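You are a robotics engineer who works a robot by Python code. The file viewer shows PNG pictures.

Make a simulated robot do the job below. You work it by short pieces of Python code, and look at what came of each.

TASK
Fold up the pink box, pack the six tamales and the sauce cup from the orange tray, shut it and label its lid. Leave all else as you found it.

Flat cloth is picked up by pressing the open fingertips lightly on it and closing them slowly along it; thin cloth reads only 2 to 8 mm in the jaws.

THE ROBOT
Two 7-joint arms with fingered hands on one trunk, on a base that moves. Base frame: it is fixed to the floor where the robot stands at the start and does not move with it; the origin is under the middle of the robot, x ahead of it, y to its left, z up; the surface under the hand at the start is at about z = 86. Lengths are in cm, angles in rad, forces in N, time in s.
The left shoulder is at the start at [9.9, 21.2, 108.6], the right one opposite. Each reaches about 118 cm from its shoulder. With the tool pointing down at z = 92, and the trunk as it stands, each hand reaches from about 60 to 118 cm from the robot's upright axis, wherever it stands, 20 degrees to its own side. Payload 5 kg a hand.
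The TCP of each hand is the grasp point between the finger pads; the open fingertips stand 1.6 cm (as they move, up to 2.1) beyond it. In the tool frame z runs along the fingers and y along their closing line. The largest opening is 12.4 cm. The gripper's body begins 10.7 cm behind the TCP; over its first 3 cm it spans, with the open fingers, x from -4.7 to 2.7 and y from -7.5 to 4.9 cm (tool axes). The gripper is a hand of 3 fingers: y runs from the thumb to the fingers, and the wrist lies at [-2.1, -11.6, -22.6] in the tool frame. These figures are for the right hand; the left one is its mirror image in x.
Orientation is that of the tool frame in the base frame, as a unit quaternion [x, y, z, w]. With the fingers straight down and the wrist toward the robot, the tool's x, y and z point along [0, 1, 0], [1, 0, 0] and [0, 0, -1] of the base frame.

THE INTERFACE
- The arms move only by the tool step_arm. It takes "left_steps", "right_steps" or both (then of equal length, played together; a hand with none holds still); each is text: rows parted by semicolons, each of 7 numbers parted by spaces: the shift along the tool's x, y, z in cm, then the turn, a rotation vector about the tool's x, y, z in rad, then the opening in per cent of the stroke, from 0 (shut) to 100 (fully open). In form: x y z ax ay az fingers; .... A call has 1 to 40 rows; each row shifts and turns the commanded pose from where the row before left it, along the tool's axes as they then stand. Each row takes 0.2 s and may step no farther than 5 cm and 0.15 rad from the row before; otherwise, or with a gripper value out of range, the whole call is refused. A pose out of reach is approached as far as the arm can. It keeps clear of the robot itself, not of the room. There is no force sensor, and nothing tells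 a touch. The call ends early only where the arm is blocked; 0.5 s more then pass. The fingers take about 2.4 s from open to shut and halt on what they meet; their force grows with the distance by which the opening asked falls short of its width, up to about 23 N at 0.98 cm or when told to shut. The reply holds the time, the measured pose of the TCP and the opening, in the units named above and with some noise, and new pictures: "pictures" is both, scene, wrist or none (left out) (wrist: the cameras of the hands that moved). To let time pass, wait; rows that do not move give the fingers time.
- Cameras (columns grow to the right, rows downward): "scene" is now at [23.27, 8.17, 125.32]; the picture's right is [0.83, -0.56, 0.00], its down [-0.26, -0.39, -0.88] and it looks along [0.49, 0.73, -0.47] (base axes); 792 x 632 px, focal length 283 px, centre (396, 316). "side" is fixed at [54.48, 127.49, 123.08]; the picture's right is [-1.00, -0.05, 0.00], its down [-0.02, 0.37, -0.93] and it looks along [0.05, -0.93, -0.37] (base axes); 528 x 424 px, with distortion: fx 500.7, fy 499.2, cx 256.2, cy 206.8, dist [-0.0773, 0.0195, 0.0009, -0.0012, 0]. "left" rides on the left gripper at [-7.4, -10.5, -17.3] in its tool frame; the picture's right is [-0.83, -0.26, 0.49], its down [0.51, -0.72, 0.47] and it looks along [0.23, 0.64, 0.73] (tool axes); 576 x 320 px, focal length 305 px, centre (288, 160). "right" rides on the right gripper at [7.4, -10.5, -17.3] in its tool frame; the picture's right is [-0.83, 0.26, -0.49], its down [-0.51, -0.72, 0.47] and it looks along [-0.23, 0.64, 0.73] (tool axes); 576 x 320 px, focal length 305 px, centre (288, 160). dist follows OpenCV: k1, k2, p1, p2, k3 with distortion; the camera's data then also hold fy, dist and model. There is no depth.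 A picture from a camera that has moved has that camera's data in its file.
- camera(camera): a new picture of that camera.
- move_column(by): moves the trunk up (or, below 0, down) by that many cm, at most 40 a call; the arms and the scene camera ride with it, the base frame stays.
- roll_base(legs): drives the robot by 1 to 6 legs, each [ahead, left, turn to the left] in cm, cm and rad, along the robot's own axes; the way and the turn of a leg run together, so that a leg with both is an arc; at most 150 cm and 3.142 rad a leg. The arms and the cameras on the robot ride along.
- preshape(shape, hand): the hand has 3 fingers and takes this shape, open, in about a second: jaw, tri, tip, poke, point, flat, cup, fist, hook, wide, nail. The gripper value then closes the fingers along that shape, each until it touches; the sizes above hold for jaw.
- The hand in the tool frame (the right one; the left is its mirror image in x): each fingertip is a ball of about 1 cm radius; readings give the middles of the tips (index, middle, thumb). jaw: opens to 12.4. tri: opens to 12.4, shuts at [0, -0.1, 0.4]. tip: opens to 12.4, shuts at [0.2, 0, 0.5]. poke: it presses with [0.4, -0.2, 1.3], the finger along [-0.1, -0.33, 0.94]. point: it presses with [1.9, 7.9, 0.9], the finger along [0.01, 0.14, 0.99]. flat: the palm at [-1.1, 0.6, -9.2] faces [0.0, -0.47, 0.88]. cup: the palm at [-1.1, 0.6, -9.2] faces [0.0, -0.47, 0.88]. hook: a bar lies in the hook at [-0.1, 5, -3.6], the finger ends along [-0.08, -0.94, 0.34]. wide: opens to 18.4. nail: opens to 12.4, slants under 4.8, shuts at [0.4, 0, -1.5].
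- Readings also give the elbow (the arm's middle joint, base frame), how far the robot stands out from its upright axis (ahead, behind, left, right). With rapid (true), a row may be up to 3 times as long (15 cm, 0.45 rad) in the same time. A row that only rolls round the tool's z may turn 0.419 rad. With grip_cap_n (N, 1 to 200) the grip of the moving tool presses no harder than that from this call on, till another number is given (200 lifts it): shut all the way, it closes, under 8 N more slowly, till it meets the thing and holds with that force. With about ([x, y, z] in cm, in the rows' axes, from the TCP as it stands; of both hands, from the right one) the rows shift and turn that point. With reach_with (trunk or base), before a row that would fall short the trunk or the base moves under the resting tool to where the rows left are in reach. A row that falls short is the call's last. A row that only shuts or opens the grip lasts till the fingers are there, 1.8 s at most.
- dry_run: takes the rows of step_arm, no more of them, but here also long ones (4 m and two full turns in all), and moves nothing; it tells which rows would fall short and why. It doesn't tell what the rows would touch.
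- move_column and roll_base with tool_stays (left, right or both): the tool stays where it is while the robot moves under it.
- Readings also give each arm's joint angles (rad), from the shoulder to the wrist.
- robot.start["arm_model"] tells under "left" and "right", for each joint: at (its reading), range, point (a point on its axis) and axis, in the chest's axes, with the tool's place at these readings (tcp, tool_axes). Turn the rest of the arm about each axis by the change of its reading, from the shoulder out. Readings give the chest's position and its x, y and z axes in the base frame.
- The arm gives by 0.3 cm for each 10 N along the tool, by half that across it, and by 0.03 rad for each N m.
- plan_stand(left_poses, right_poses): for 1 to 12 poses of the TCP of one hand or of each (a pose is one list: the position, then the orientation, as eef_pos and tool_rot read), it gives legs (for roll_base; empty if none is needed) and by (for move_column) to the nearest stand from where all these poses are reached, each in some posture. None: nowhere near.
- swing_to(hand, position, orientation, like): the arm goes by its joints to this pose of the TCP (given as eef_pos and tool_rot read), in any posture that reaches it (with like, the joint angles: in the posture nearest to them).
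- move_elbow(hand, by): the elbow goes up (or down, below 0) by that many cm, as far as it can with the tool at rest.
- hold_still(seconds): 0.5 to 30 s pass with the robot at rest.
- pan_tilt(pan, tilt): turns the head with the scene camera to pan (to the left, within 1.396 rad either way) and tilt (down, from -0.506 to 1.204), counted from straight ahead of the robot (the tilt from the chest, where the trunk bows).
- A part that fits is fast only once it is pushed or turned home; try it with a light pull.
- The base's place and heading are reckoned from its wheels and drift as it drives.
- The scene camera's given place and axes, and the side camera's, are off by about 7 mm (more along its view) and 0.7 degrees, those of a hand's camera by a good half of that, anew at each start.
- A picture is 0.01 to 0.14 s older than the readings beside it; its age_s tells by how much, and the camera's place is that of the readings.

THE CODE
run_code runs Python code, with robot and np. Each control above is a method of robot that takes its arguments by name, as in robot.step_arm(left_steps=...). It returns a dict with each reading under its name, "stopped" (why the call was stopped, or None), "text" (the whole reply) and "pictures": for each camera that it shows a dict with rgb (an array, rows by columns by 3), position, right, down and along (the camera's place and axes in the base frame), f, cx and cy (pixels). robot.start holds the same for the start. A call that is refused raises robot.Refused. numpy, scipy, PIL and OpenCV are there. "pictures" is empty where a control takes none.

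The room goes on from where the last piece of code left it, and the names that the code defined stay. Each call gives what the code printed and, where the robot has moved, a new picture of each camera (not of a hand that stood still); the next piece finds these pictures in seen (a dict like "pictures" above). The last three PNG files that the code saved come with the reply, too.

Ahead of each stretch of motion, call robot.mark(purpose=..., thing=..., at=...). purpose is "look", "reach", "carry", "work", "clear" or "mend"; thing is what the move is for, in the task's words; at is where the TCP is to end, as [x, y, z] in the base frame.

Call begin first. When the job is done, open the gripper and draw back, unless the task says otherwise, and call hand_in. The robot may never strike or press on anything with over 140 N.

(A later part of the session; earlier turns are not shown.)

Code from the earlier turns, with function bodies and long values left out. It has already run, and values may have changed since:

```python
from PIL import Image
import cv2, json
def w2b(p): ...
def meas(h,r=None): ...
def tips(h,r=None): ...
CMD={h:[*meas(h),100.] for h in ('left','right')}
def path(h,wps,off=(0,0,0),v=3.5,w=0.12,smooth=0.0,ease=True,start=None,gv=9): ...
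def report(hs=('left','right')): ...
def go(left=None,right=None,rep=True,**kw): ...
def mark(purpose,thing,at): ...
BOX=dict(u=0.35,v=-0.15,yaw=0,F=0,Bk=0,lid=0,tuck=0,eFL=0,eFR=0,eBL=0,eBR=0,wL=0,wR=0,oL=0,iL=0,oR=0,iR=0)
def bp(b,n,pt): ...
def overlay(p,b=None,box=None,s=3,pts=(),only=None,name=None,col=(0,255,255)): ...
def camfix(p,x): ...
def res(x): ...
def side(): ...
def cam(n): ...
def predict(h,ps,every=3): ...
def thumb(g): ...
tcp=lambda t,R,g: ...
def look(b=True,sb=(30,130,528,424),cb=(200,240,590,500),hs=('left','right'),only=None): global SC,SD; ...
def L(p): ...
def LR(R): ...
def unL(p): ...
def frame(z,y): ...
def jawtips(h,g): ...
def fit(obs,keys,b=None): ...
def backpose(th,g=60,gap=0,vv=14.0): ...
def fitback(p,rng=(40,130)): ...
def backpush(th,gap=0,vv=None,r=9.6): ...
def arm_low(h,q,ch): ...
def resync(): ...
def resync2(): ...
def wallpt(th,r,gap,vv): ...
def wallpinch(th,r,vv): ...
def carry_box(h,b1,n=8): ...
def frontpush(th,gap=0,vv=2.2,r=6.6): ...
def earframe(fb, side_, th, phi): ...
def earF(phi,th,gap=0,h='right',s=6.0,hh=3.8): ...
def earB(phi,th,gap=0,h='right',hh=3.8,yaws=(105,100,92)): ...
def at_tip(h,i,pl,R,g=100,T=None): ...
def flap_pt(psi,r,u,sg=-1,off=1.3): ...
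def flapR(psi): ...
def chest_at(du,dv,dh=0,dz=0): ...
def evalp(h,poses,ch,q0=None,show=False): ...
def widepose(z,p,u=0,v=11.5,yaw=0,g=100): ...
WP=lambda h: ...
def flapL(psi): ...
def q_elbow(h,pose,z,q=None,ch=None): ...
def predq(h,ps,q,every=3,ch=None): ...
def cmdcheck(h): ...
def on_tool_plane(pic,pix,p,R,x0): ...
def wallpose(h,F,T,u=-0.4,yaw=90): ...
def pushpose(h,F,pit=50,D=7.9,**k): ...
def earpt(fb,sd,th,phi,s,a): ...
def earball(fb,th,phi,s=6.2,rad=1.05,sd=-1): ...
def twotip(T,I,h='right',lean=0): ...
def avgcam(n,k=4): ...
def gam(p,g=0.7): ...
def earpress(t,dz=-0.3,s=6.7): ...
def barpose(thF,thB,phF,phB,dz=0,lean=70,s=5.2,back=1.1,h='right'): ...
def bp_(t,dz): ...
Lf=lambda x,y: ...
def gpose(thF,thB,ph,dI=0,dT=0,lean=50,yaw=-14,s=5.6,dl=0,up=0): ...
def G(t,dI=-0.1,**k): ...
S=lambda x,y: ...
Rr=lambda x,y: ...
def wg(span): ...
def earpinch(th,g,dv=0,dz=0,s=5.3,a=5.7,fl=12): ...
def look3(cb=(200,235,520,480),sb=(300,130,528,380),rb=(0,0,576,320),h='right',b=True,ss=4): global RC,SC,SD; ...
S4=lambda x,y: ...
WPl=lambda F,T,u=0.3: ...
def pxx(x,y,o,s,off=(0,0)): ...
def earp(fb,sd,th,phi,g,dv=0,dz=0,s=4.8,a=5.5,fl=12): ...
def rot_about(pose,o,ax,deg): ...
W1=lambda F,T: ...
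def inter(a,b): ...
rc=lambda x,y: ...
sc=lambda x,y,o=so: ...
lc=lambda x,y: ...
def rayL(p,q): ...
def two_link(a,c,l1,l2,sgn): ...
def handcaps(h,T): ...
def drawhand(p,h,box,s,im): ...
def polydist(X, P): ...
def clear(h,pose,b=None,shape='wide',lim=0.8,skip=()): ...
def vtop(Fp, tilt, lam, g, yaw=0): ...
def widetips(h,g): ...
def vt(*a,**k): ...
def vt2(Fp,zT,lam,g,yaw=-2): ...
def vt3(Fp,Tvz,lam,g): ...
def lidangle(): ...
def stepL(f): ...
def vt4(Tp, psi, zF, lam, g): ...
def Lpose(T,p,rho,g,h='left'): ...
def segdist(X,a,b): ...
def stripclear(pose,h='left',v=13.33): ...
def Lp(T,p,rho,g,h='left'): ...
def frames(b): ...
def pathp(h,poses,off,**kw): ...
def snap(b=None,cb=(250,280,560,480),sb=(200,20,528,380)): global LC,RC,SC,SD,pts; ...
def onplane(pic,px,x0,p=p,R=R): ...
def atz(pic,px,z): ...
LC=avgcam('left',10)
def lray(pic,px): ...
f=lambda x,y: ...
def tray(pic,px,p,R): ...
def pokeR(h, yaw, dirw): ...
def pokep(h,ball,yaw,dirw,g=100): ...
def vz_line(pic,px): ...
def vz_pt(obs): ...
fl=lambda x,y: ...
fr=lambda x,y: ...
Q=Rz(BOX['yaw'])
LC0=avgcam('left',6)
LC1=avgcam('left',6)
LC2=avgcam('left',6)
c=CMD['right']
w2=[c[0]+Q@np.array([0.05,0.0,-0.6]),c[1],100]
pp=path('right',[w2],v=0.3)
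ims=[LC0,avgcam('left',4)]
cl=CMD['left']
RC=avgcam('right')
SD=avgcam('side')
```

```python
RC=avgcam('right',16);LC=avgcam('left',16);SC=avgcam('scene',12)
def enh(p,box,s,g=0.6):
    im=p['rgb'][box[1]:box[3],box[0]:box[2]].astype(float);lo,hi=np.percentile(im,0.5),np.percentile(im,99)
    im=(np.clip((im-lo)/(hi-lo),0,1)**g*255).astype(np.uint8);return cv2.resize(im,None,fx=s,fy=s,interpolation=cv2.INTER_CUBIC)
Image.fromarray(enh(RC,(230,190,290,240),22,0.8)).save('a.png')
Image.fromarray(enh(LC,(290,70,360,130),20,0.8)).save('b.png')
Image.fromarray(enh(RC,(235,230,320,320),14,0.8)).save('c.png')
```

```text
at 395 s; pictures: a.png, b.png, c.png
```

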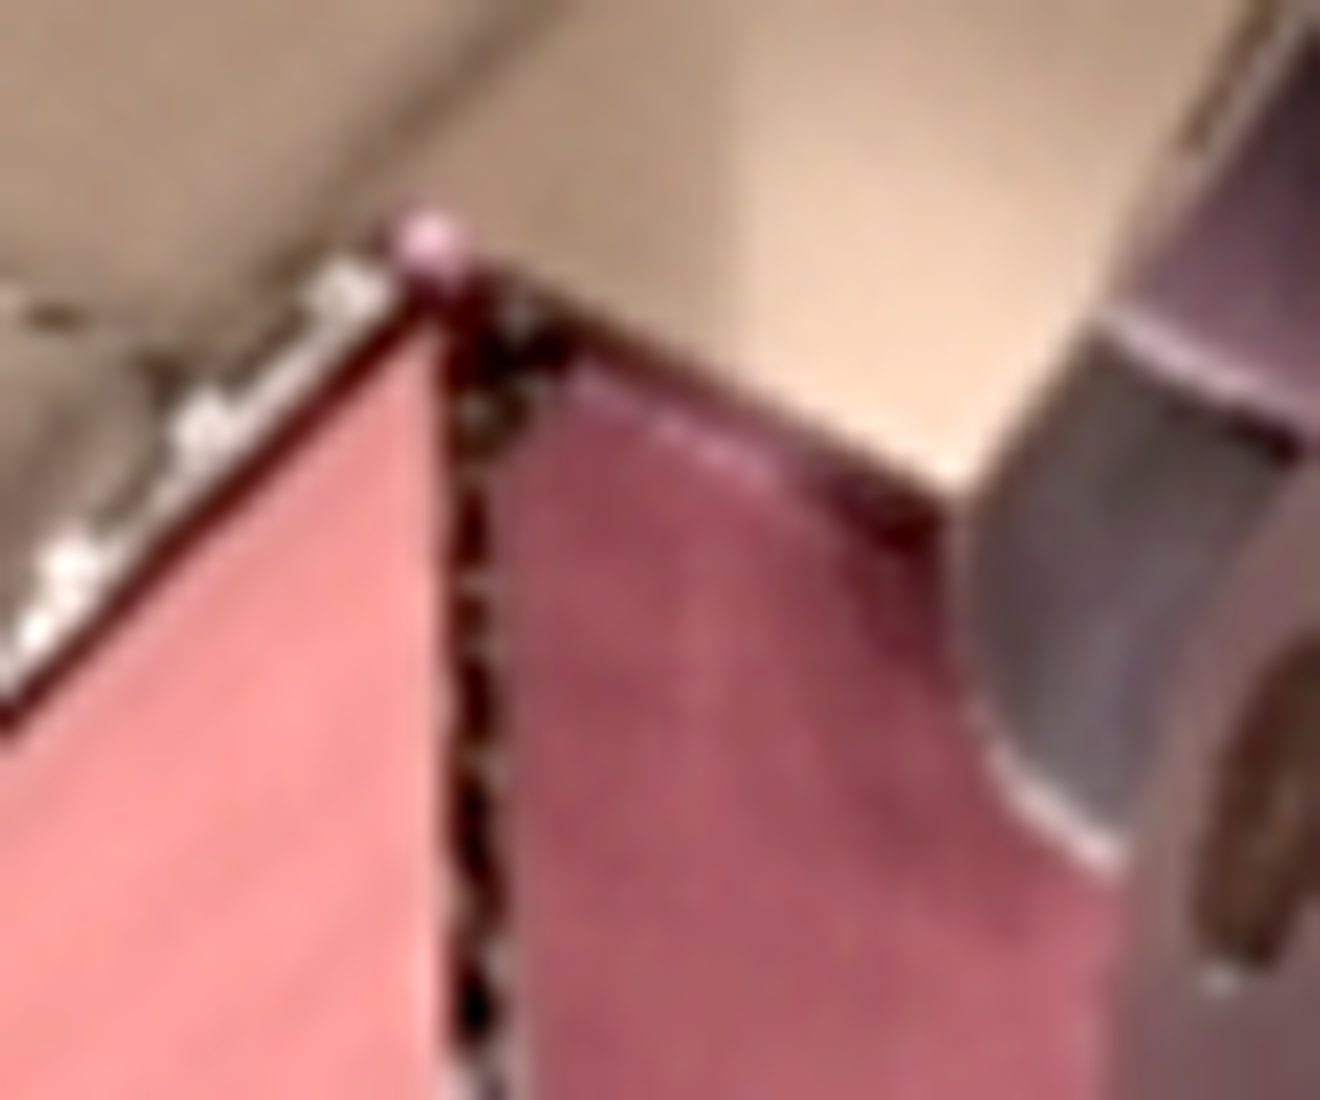

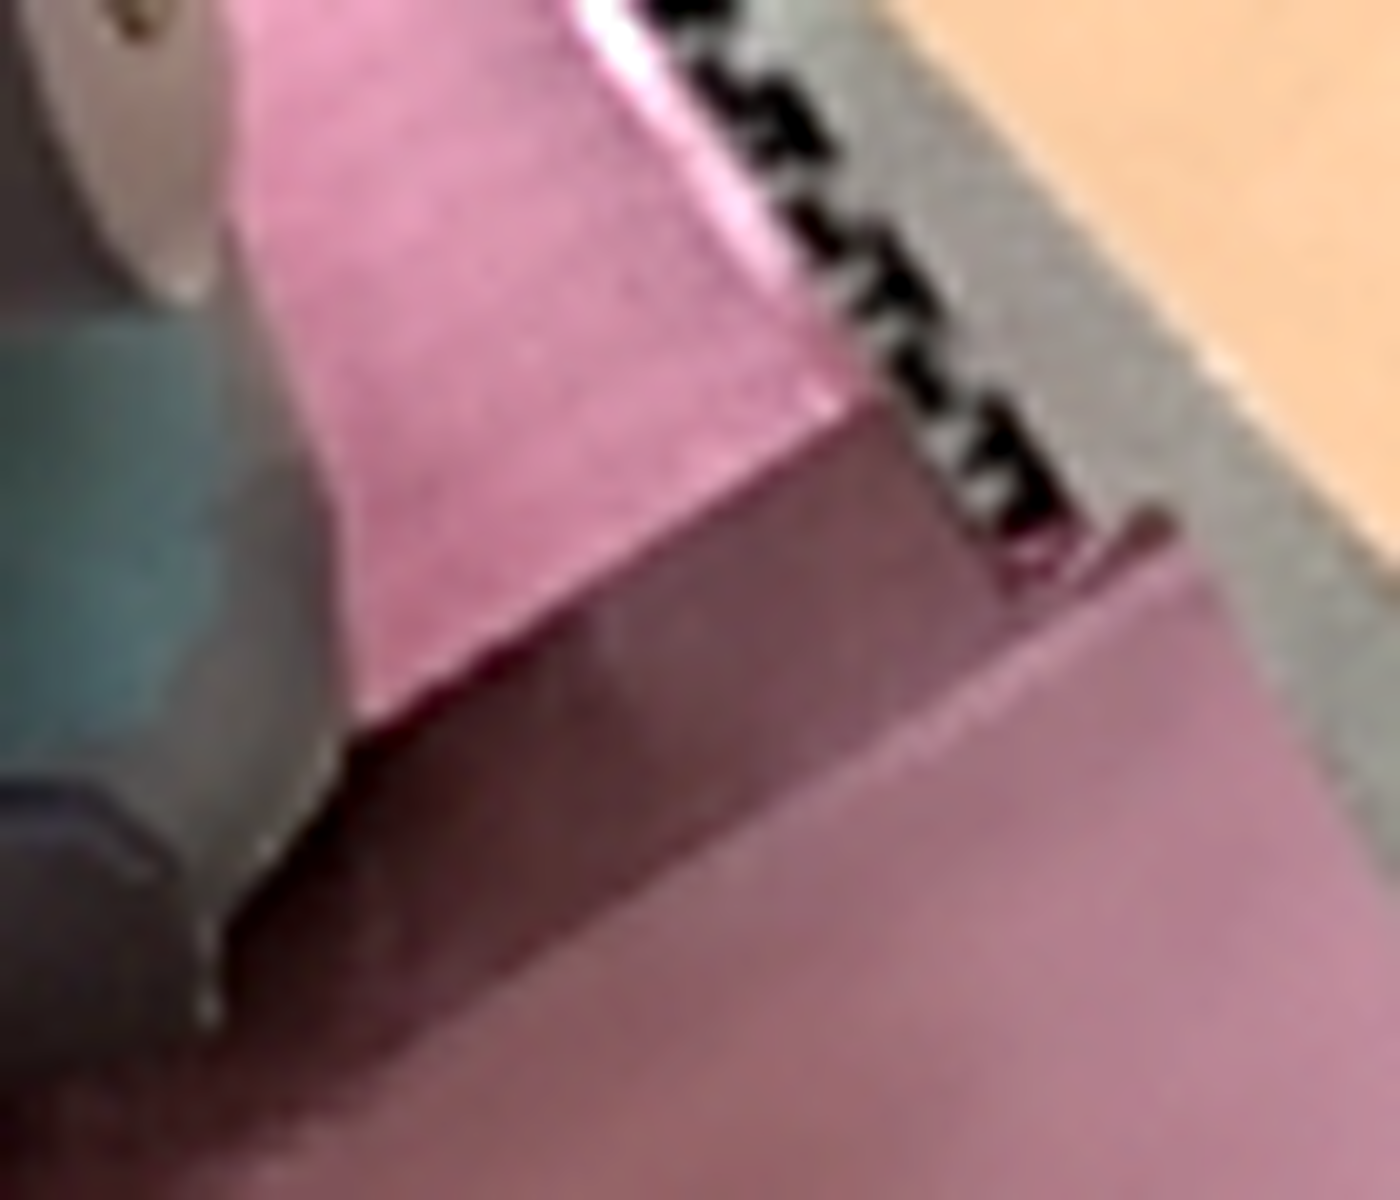

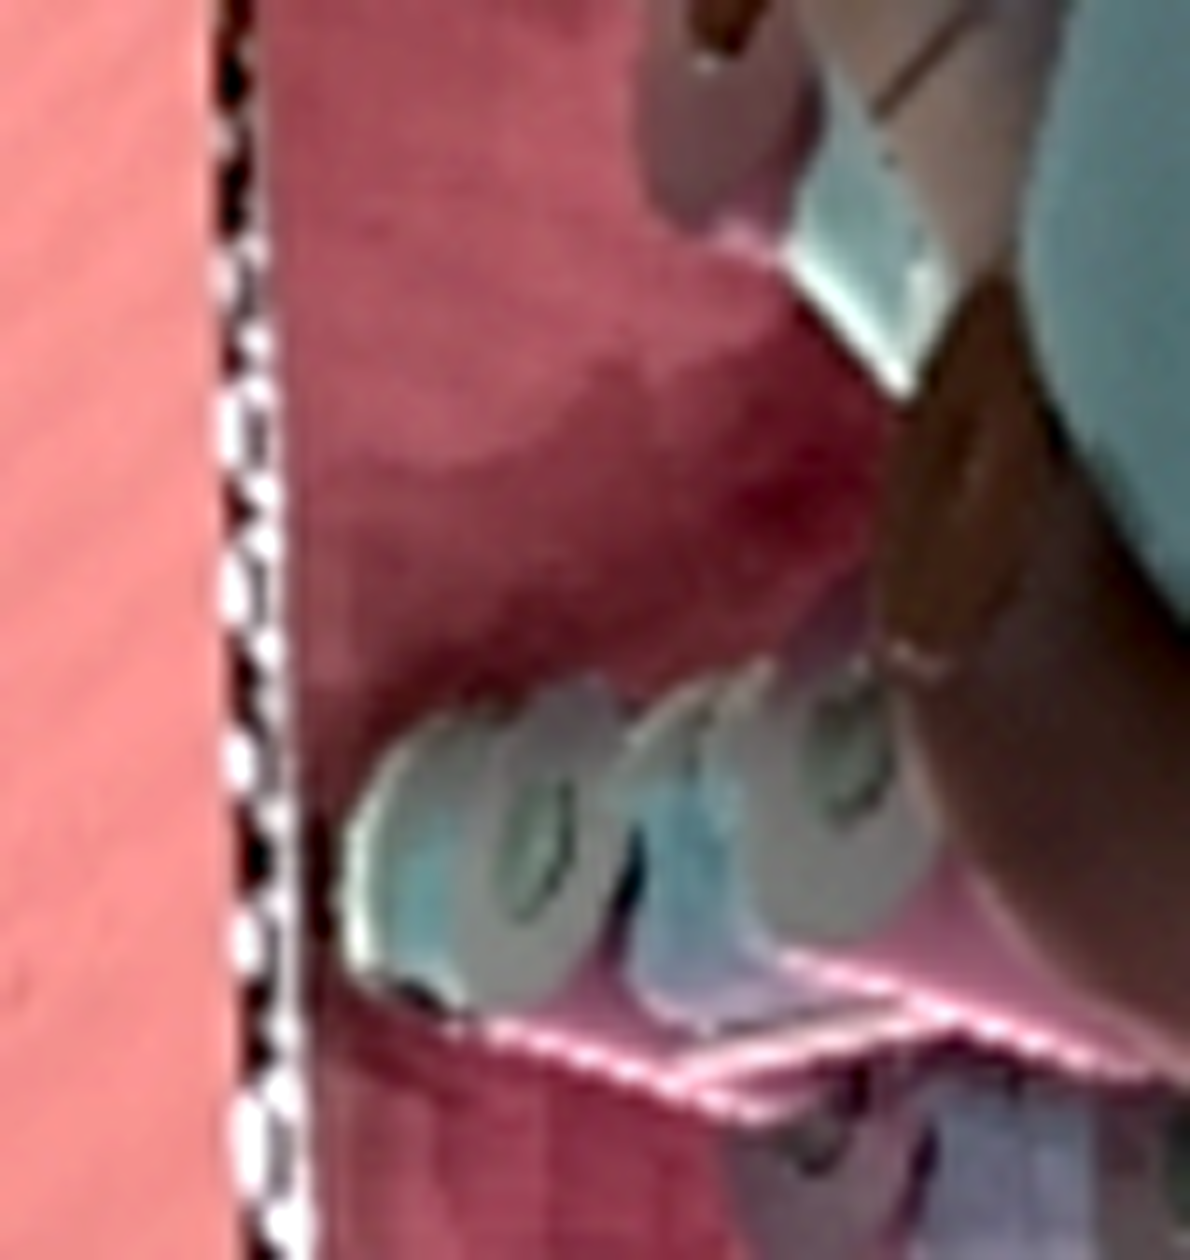

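```python
c=CMD['right'];cl=CMD['left'];RC0=RC;LC3=LC
w2=[c[0]+Q@np.array([-0.04,0.0,0.55]),c[1],100]
l1=[cl[0]+Q@np.array([0,-0.5,0]),cl[1],15]
mark('work','inner wall of the pink box',l1[0])
pr=path('right',[w2],v=0.3)
pl=[cl]*len(pr)+path('left',[l1],v=0.3,gv=5,ease=False)
go(left=pl+[pl[-1]]*2,right=pr)
snap()
Image.fromarray(np.hstack([enh(X,(230,190,330,320),7,0.8) for X in (RC0,RC)])).save('a.png')
Image.fromarray(np.hstack([overlay(gam(X,0.55),None,(260,50,390,190),6) for X in (LC3,LC)])).save('c.png')
overlay(gam(SD,0.8),None,(340,190,528,340),7,name='b.png');
```

```text
left tcp [-6.32 24.68  2.5 ] err [-0.05  0.08  0.24] rot err [-0.02 -0.04 -0.19] w 2.07 elbow [-44.  53.  16.] q [ 0.73  0.93 -0.32  1.87  1.64 -1.51 -1.12]
   tips [[-7.16, 23.0, 2.22], [-4.9, 22.83, 2.19], [-5.95, 26.8, 2.05]]
right tcp [-11.53  24.59   9.93] err [-0.12 -0.13  0.04] rot err [ 0.01  0.16 -0.13] w 0.0 elbow [-14. -38.  25.] q [ 1.57  0.31 -1.55  2.03  0.61 -0.75  0.56]
   tips [[-11.76, 24.96, 9.51], [-11.44, 21.99, 15.13], [-13.43, 22.74, 14.22]]
R tips local [array([-5.79, 12.48,  9.51]), array([-5.31,  9.53, 15.13]), array([-7.35, 10.18, 14.22])] [[0.36, 0.13, 0.47], [-1.32, -0.41, -5.65], [0.89, -0.47, -4.94]]
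L tips local [array([-1.1 , 10.76,  2.22]), array([ 1.17, 10.7 ,  2.19]), array([-0.08, 14.61,  2.05])] [[-0.75, 1.7, 0.37], [1.52, 1.75, 0.4], [0.25, -2.16, 0.34]]
at 397 s; pictures: scene, left, side, a.png, c.png, b.png
```

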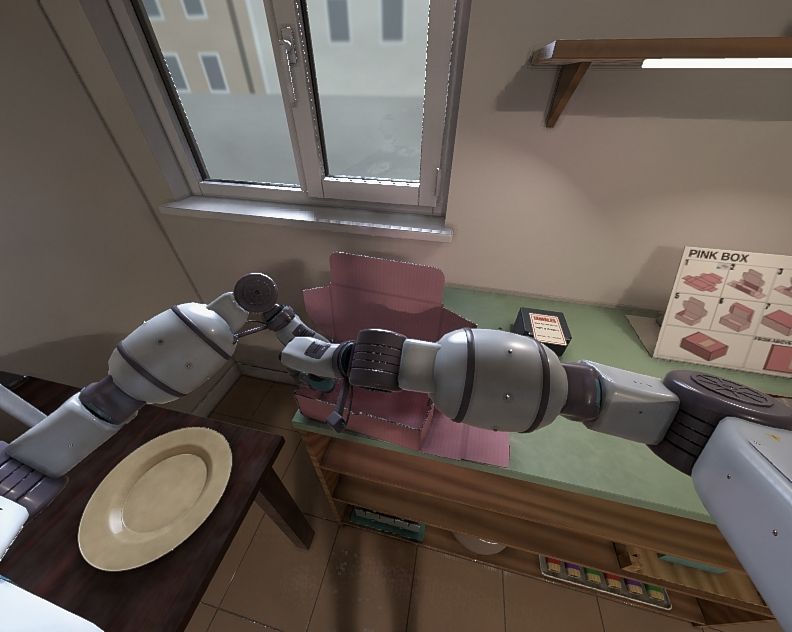

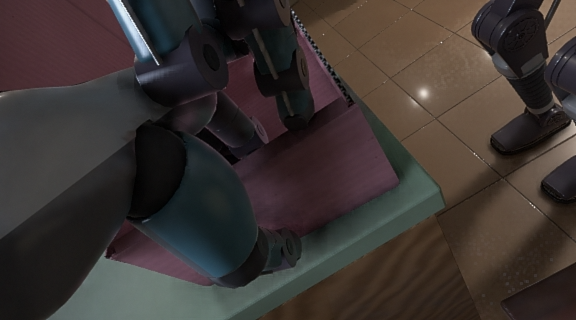

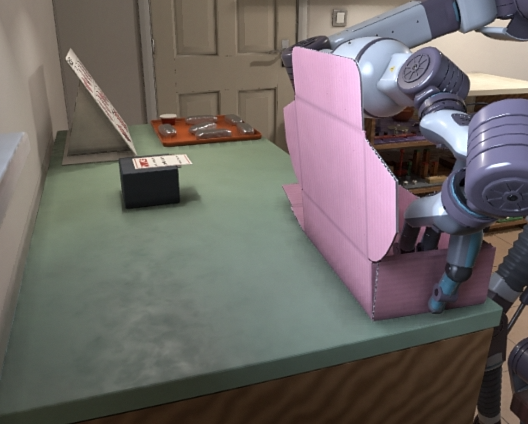

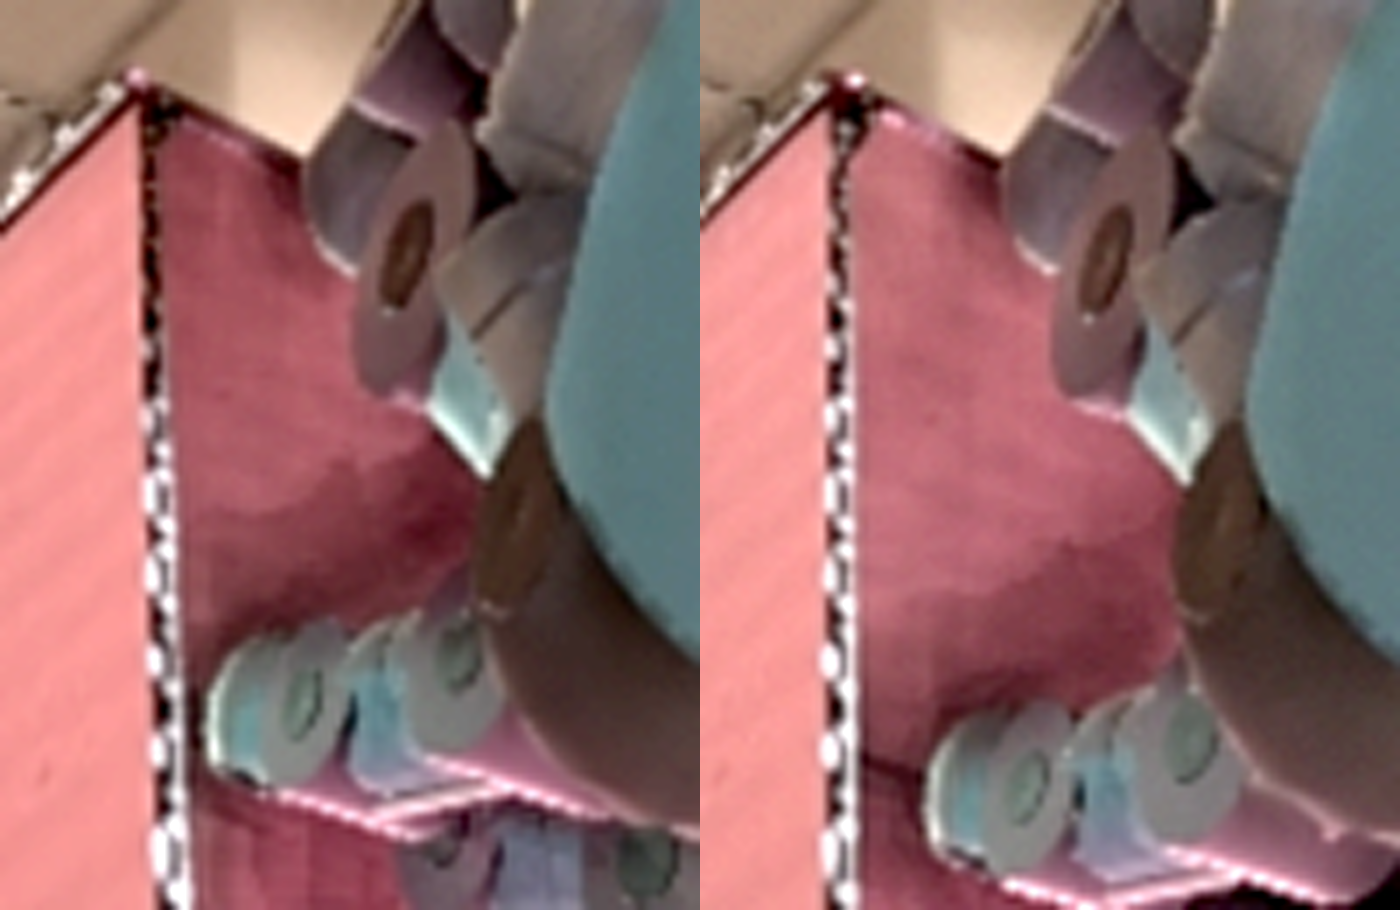

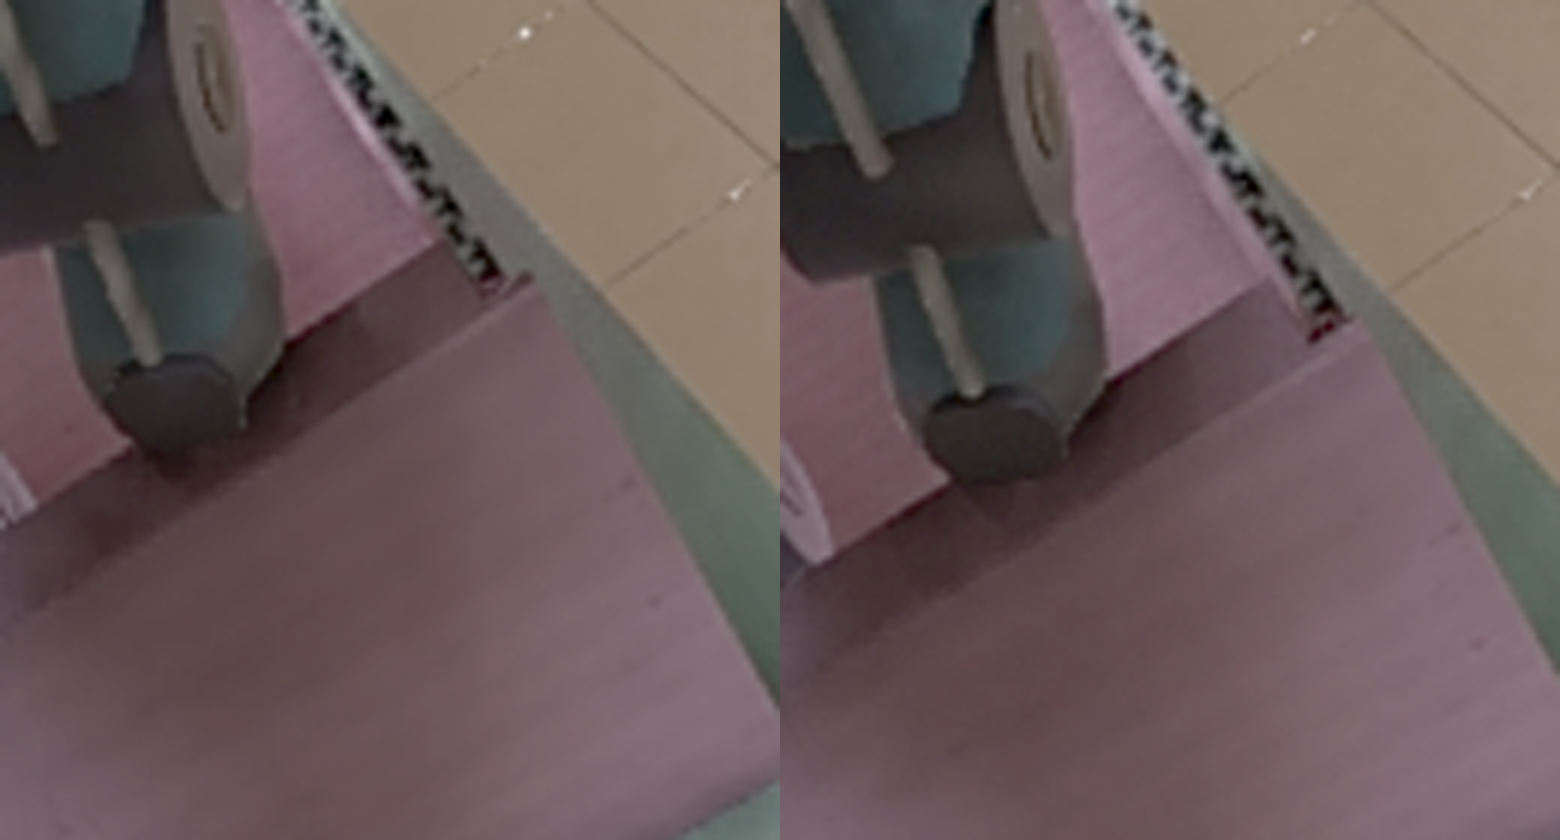

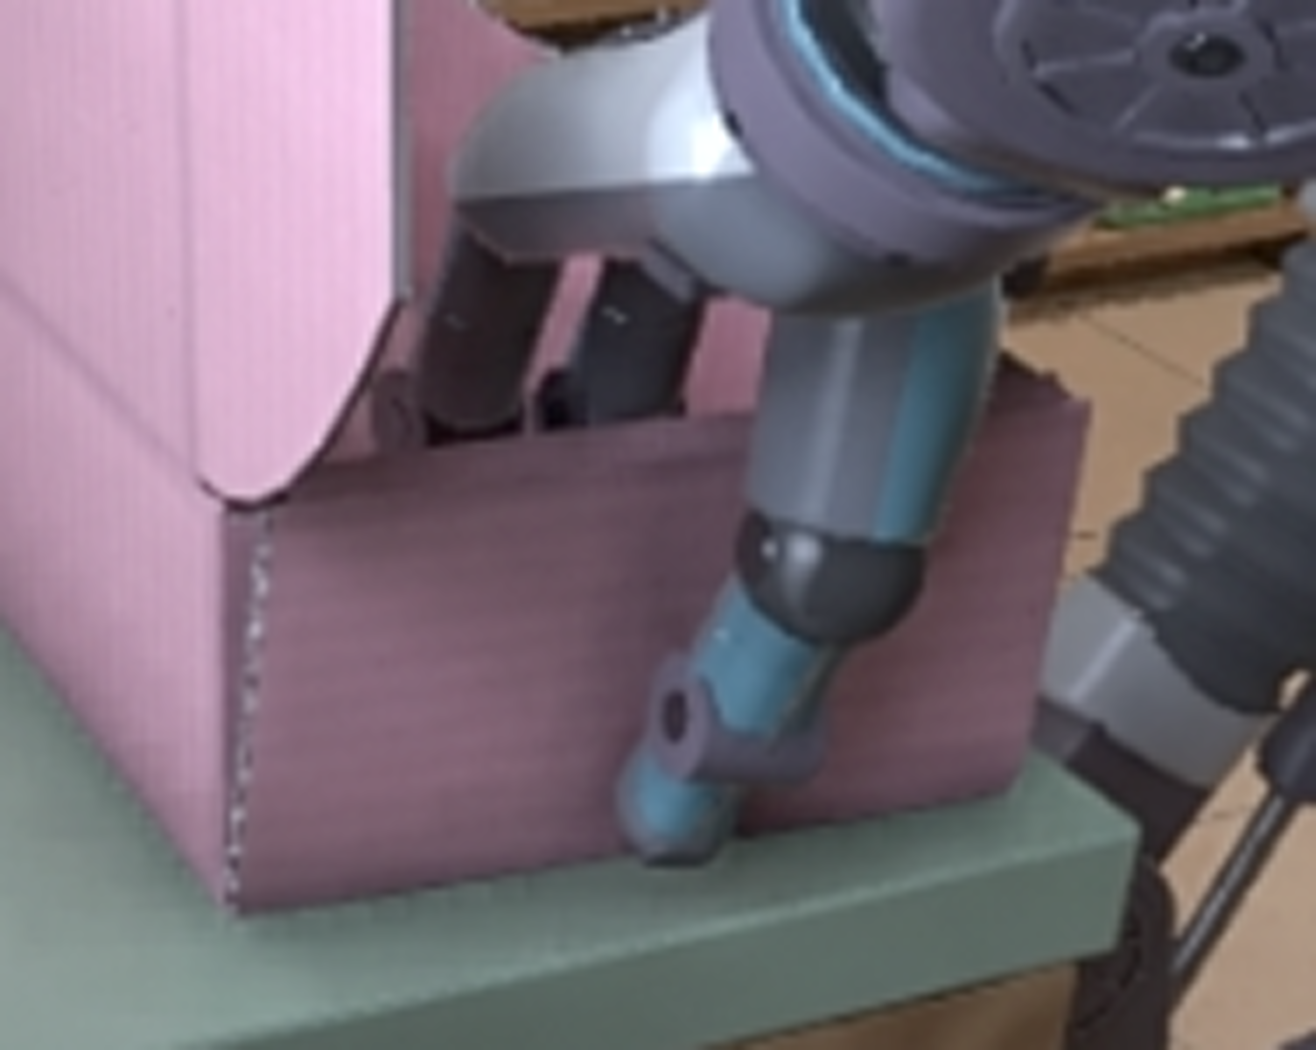

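```python
c=CMD['right'];RC0=RC;LC3=LC
w2=[c[0]+Q@np.array([0,0.0,0.8]),c[1],100]
mark('work','inner wall of the pink box',w2[0])
pr=path('right',[w2],v=0.3)
go(right=pr+[pr[-1]]*3)
snap()
Image.fromarray(np.hstack([enh(X,(230,190,330,320),7,0.8) for X in (RC0,RC)])).save('a.png')
Image.fromarray(np.hstack([overlay(gam(X,0.55),None,(260,50,390,190),6) for X in (LC3,LC)])).save('c.png')
overlay(gam(SD,0.8),None,(340,190,528,340),7,name='b.png');
```

```text
right tcp [-11.38  24.75  10.57] err [ 0.03  0.03 -0.12] rot err [ 0.05  0.27 -0.11] w 0.0 elbow [-14. -38.  25.] q [ 1.58  0.31 -1.54  2.03  0.62 -0.76  0.56]
   tips [[-11.72, 25.13, 10.27], [-11.28, 22.15, 15.77], [-13.33, 22.99, 14.94]]
R tips local [array([-5.76, 12.65, 10.27]), array([-5.16,  9.7 , 15.77]), array([-7.26, 10.43, 14.94])] [[0.46, 0.16, 0.34], [-1.32, -0.41, -5.65], [0.96, -0.37, -5.0]]
L tips local [array([-0.85, 10.82,  2.05]), array([ 1.38, 10.8 ,  1.87]), array([-0.04, 14.46,  1.94])] [[-0.75, 1.7, 0.37], [1.48, 1.7, 0.55], [0.05, -1.95, 0.29]]
at 399 s; pictures: scene, right, left, side, a.png, c.png, b.png
```

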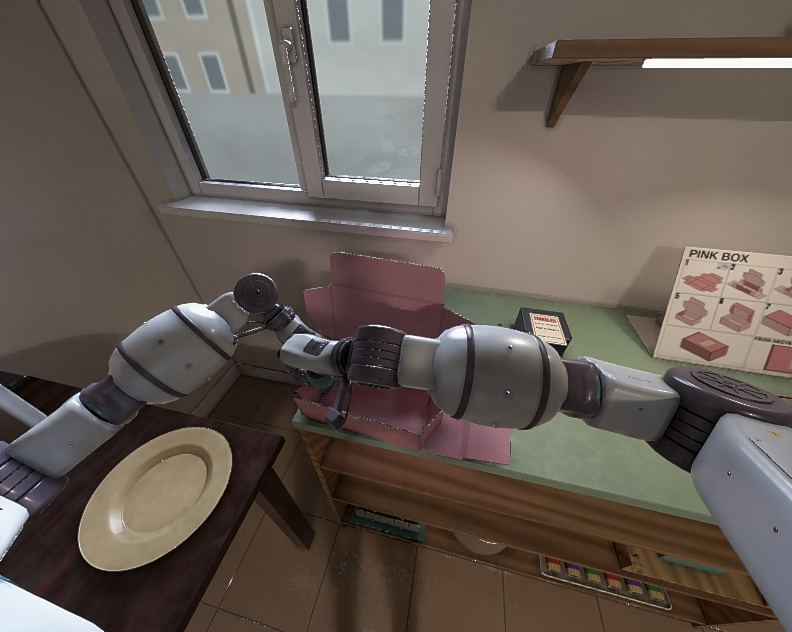

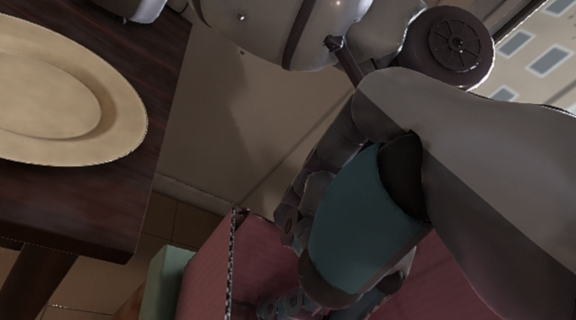

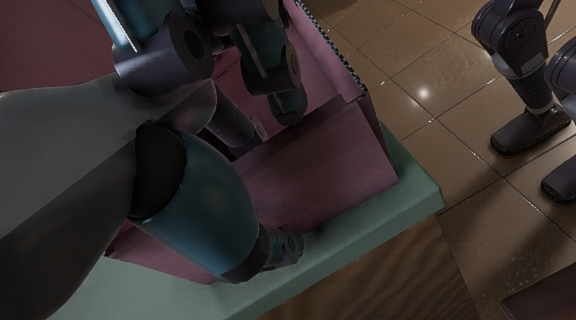

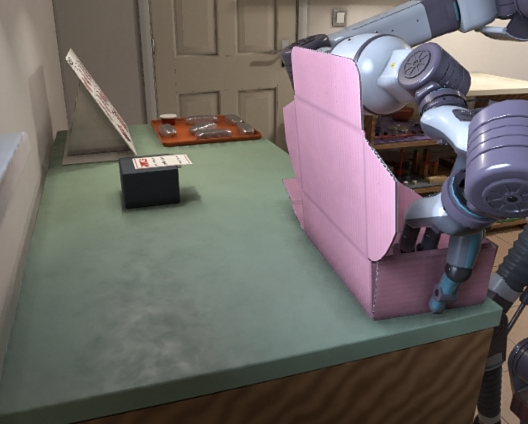

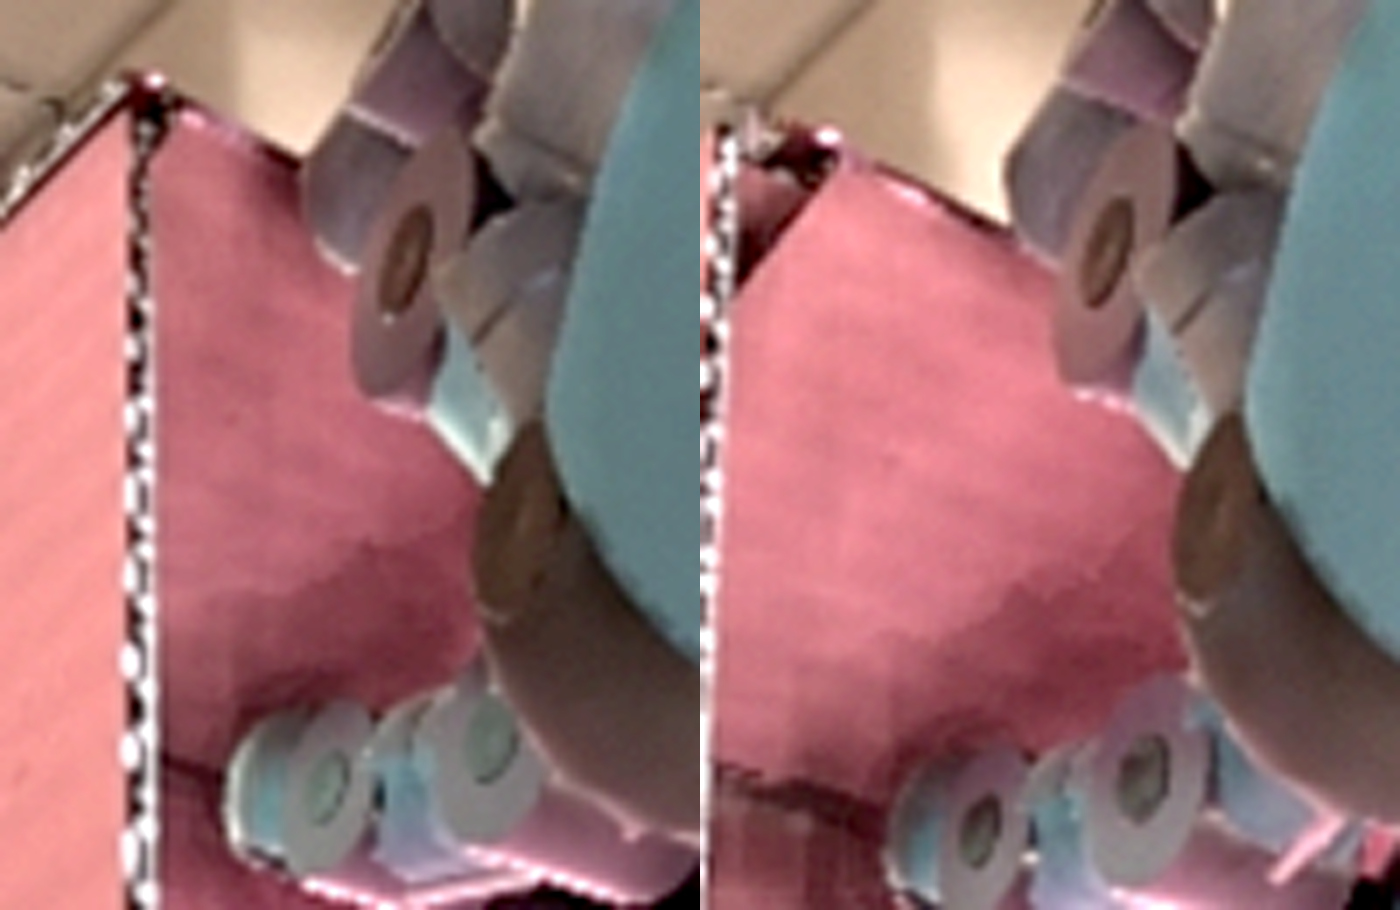

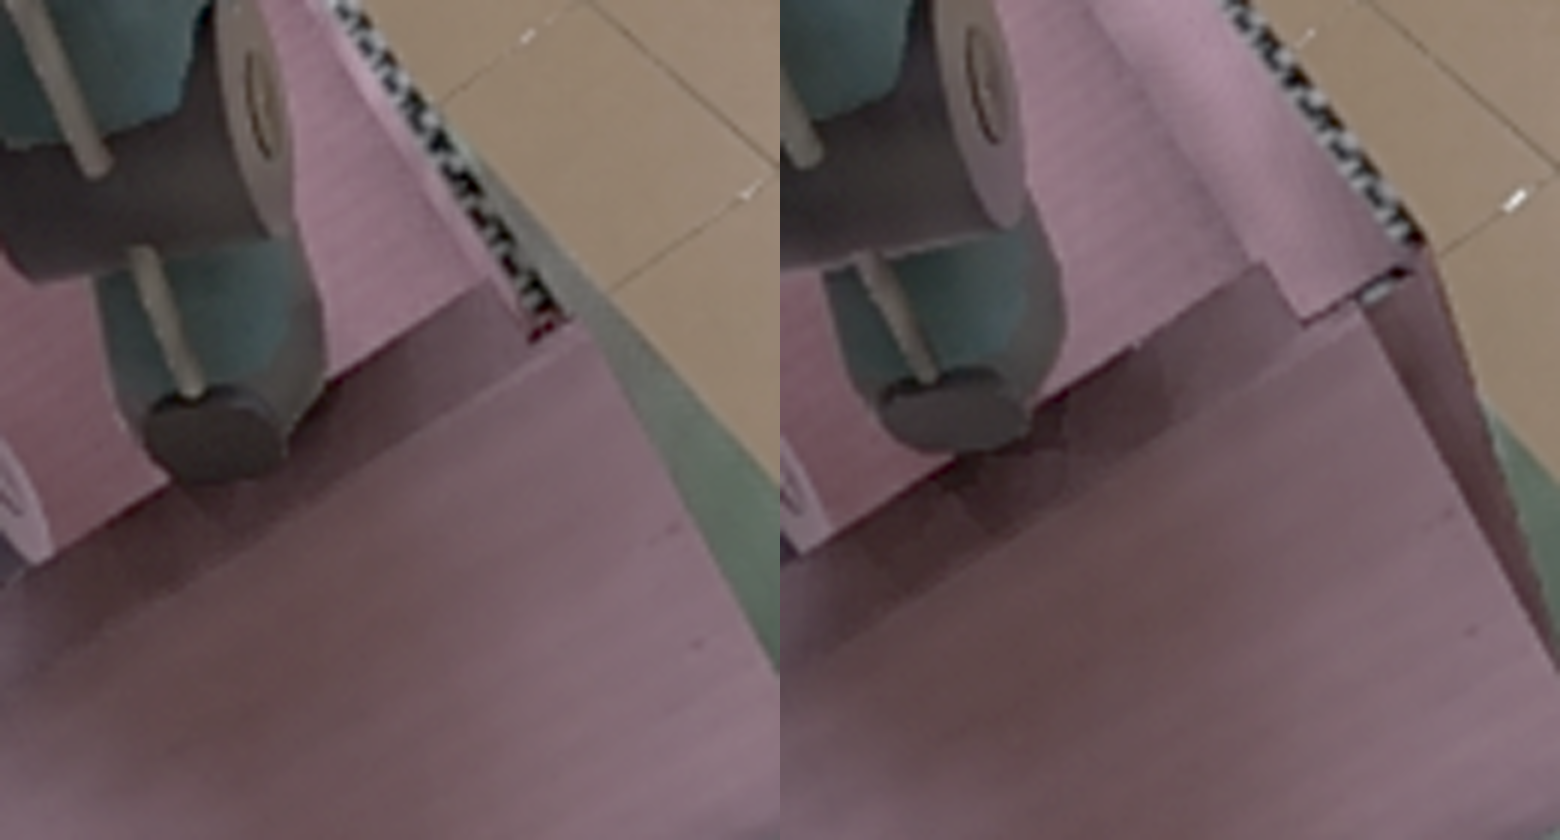

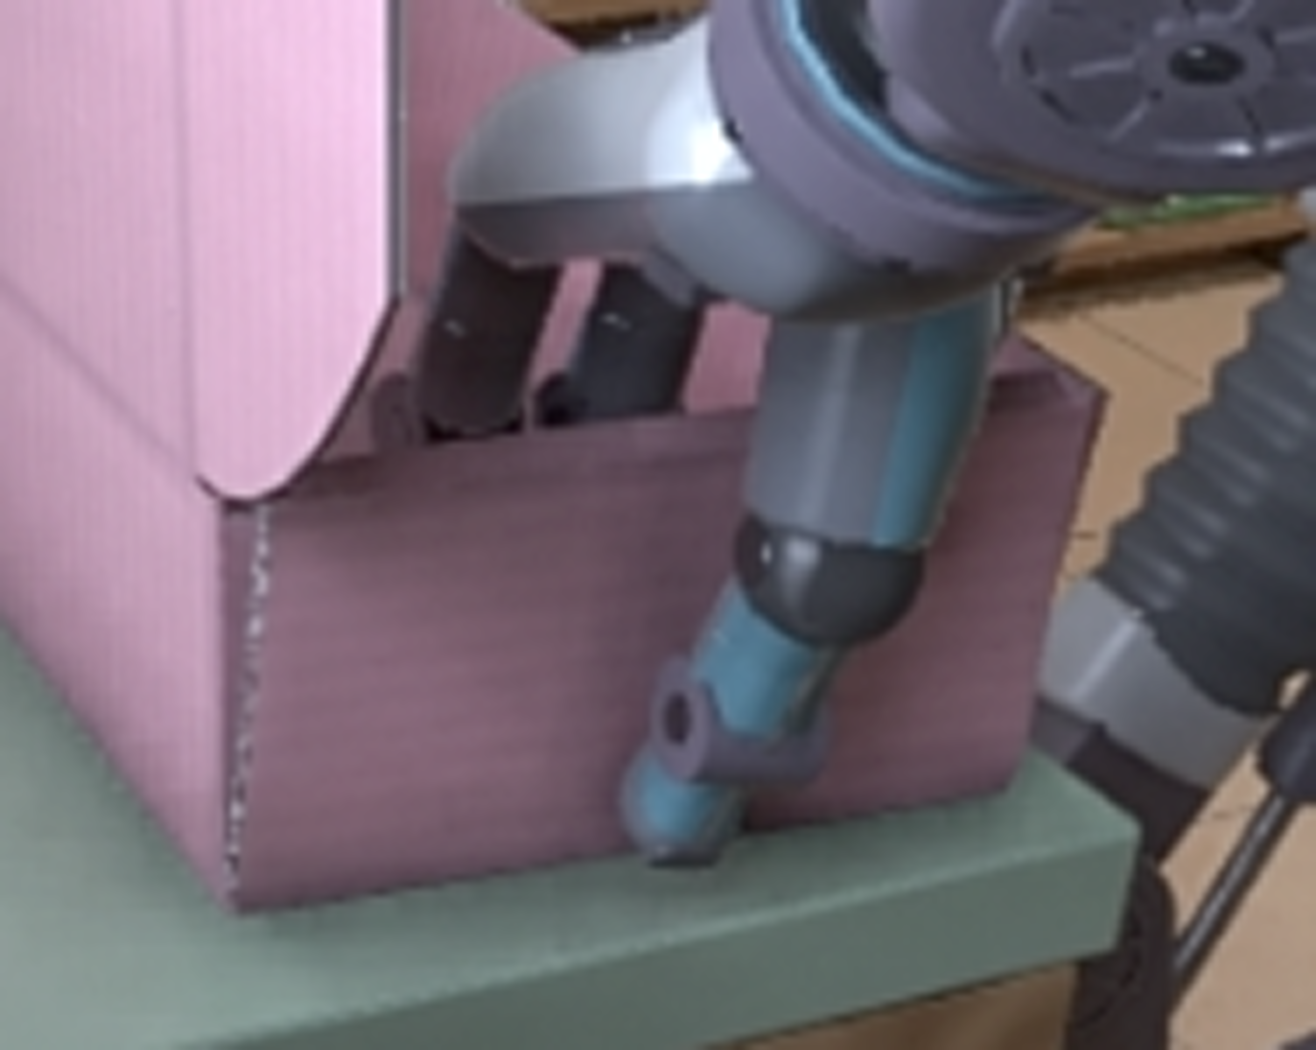

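```python
RC=avgcam('right',20)
b=dict(BOX,F=83,Bk=85,iL=180)
Image.fromarray(enh(RC,(220,270,300,320),18,0.7)).save('a.png')
Image.fromarray(enh(RC0,(220,270,300,320),18,0.7)).save('b.png')
pts=list(tips('left'))
overlay(gam(RC,0.6),b,(160,180,340,320),8,pts,name='c.png');
print(unL(w2b(RC['position'])),unL(w2b(RC0['position'])))
```

```text
[-17.32  -1.55  21.73] [-17.29  -1.78  21.19]
at 399 s; pictures: a.png, b.png, c.png
```

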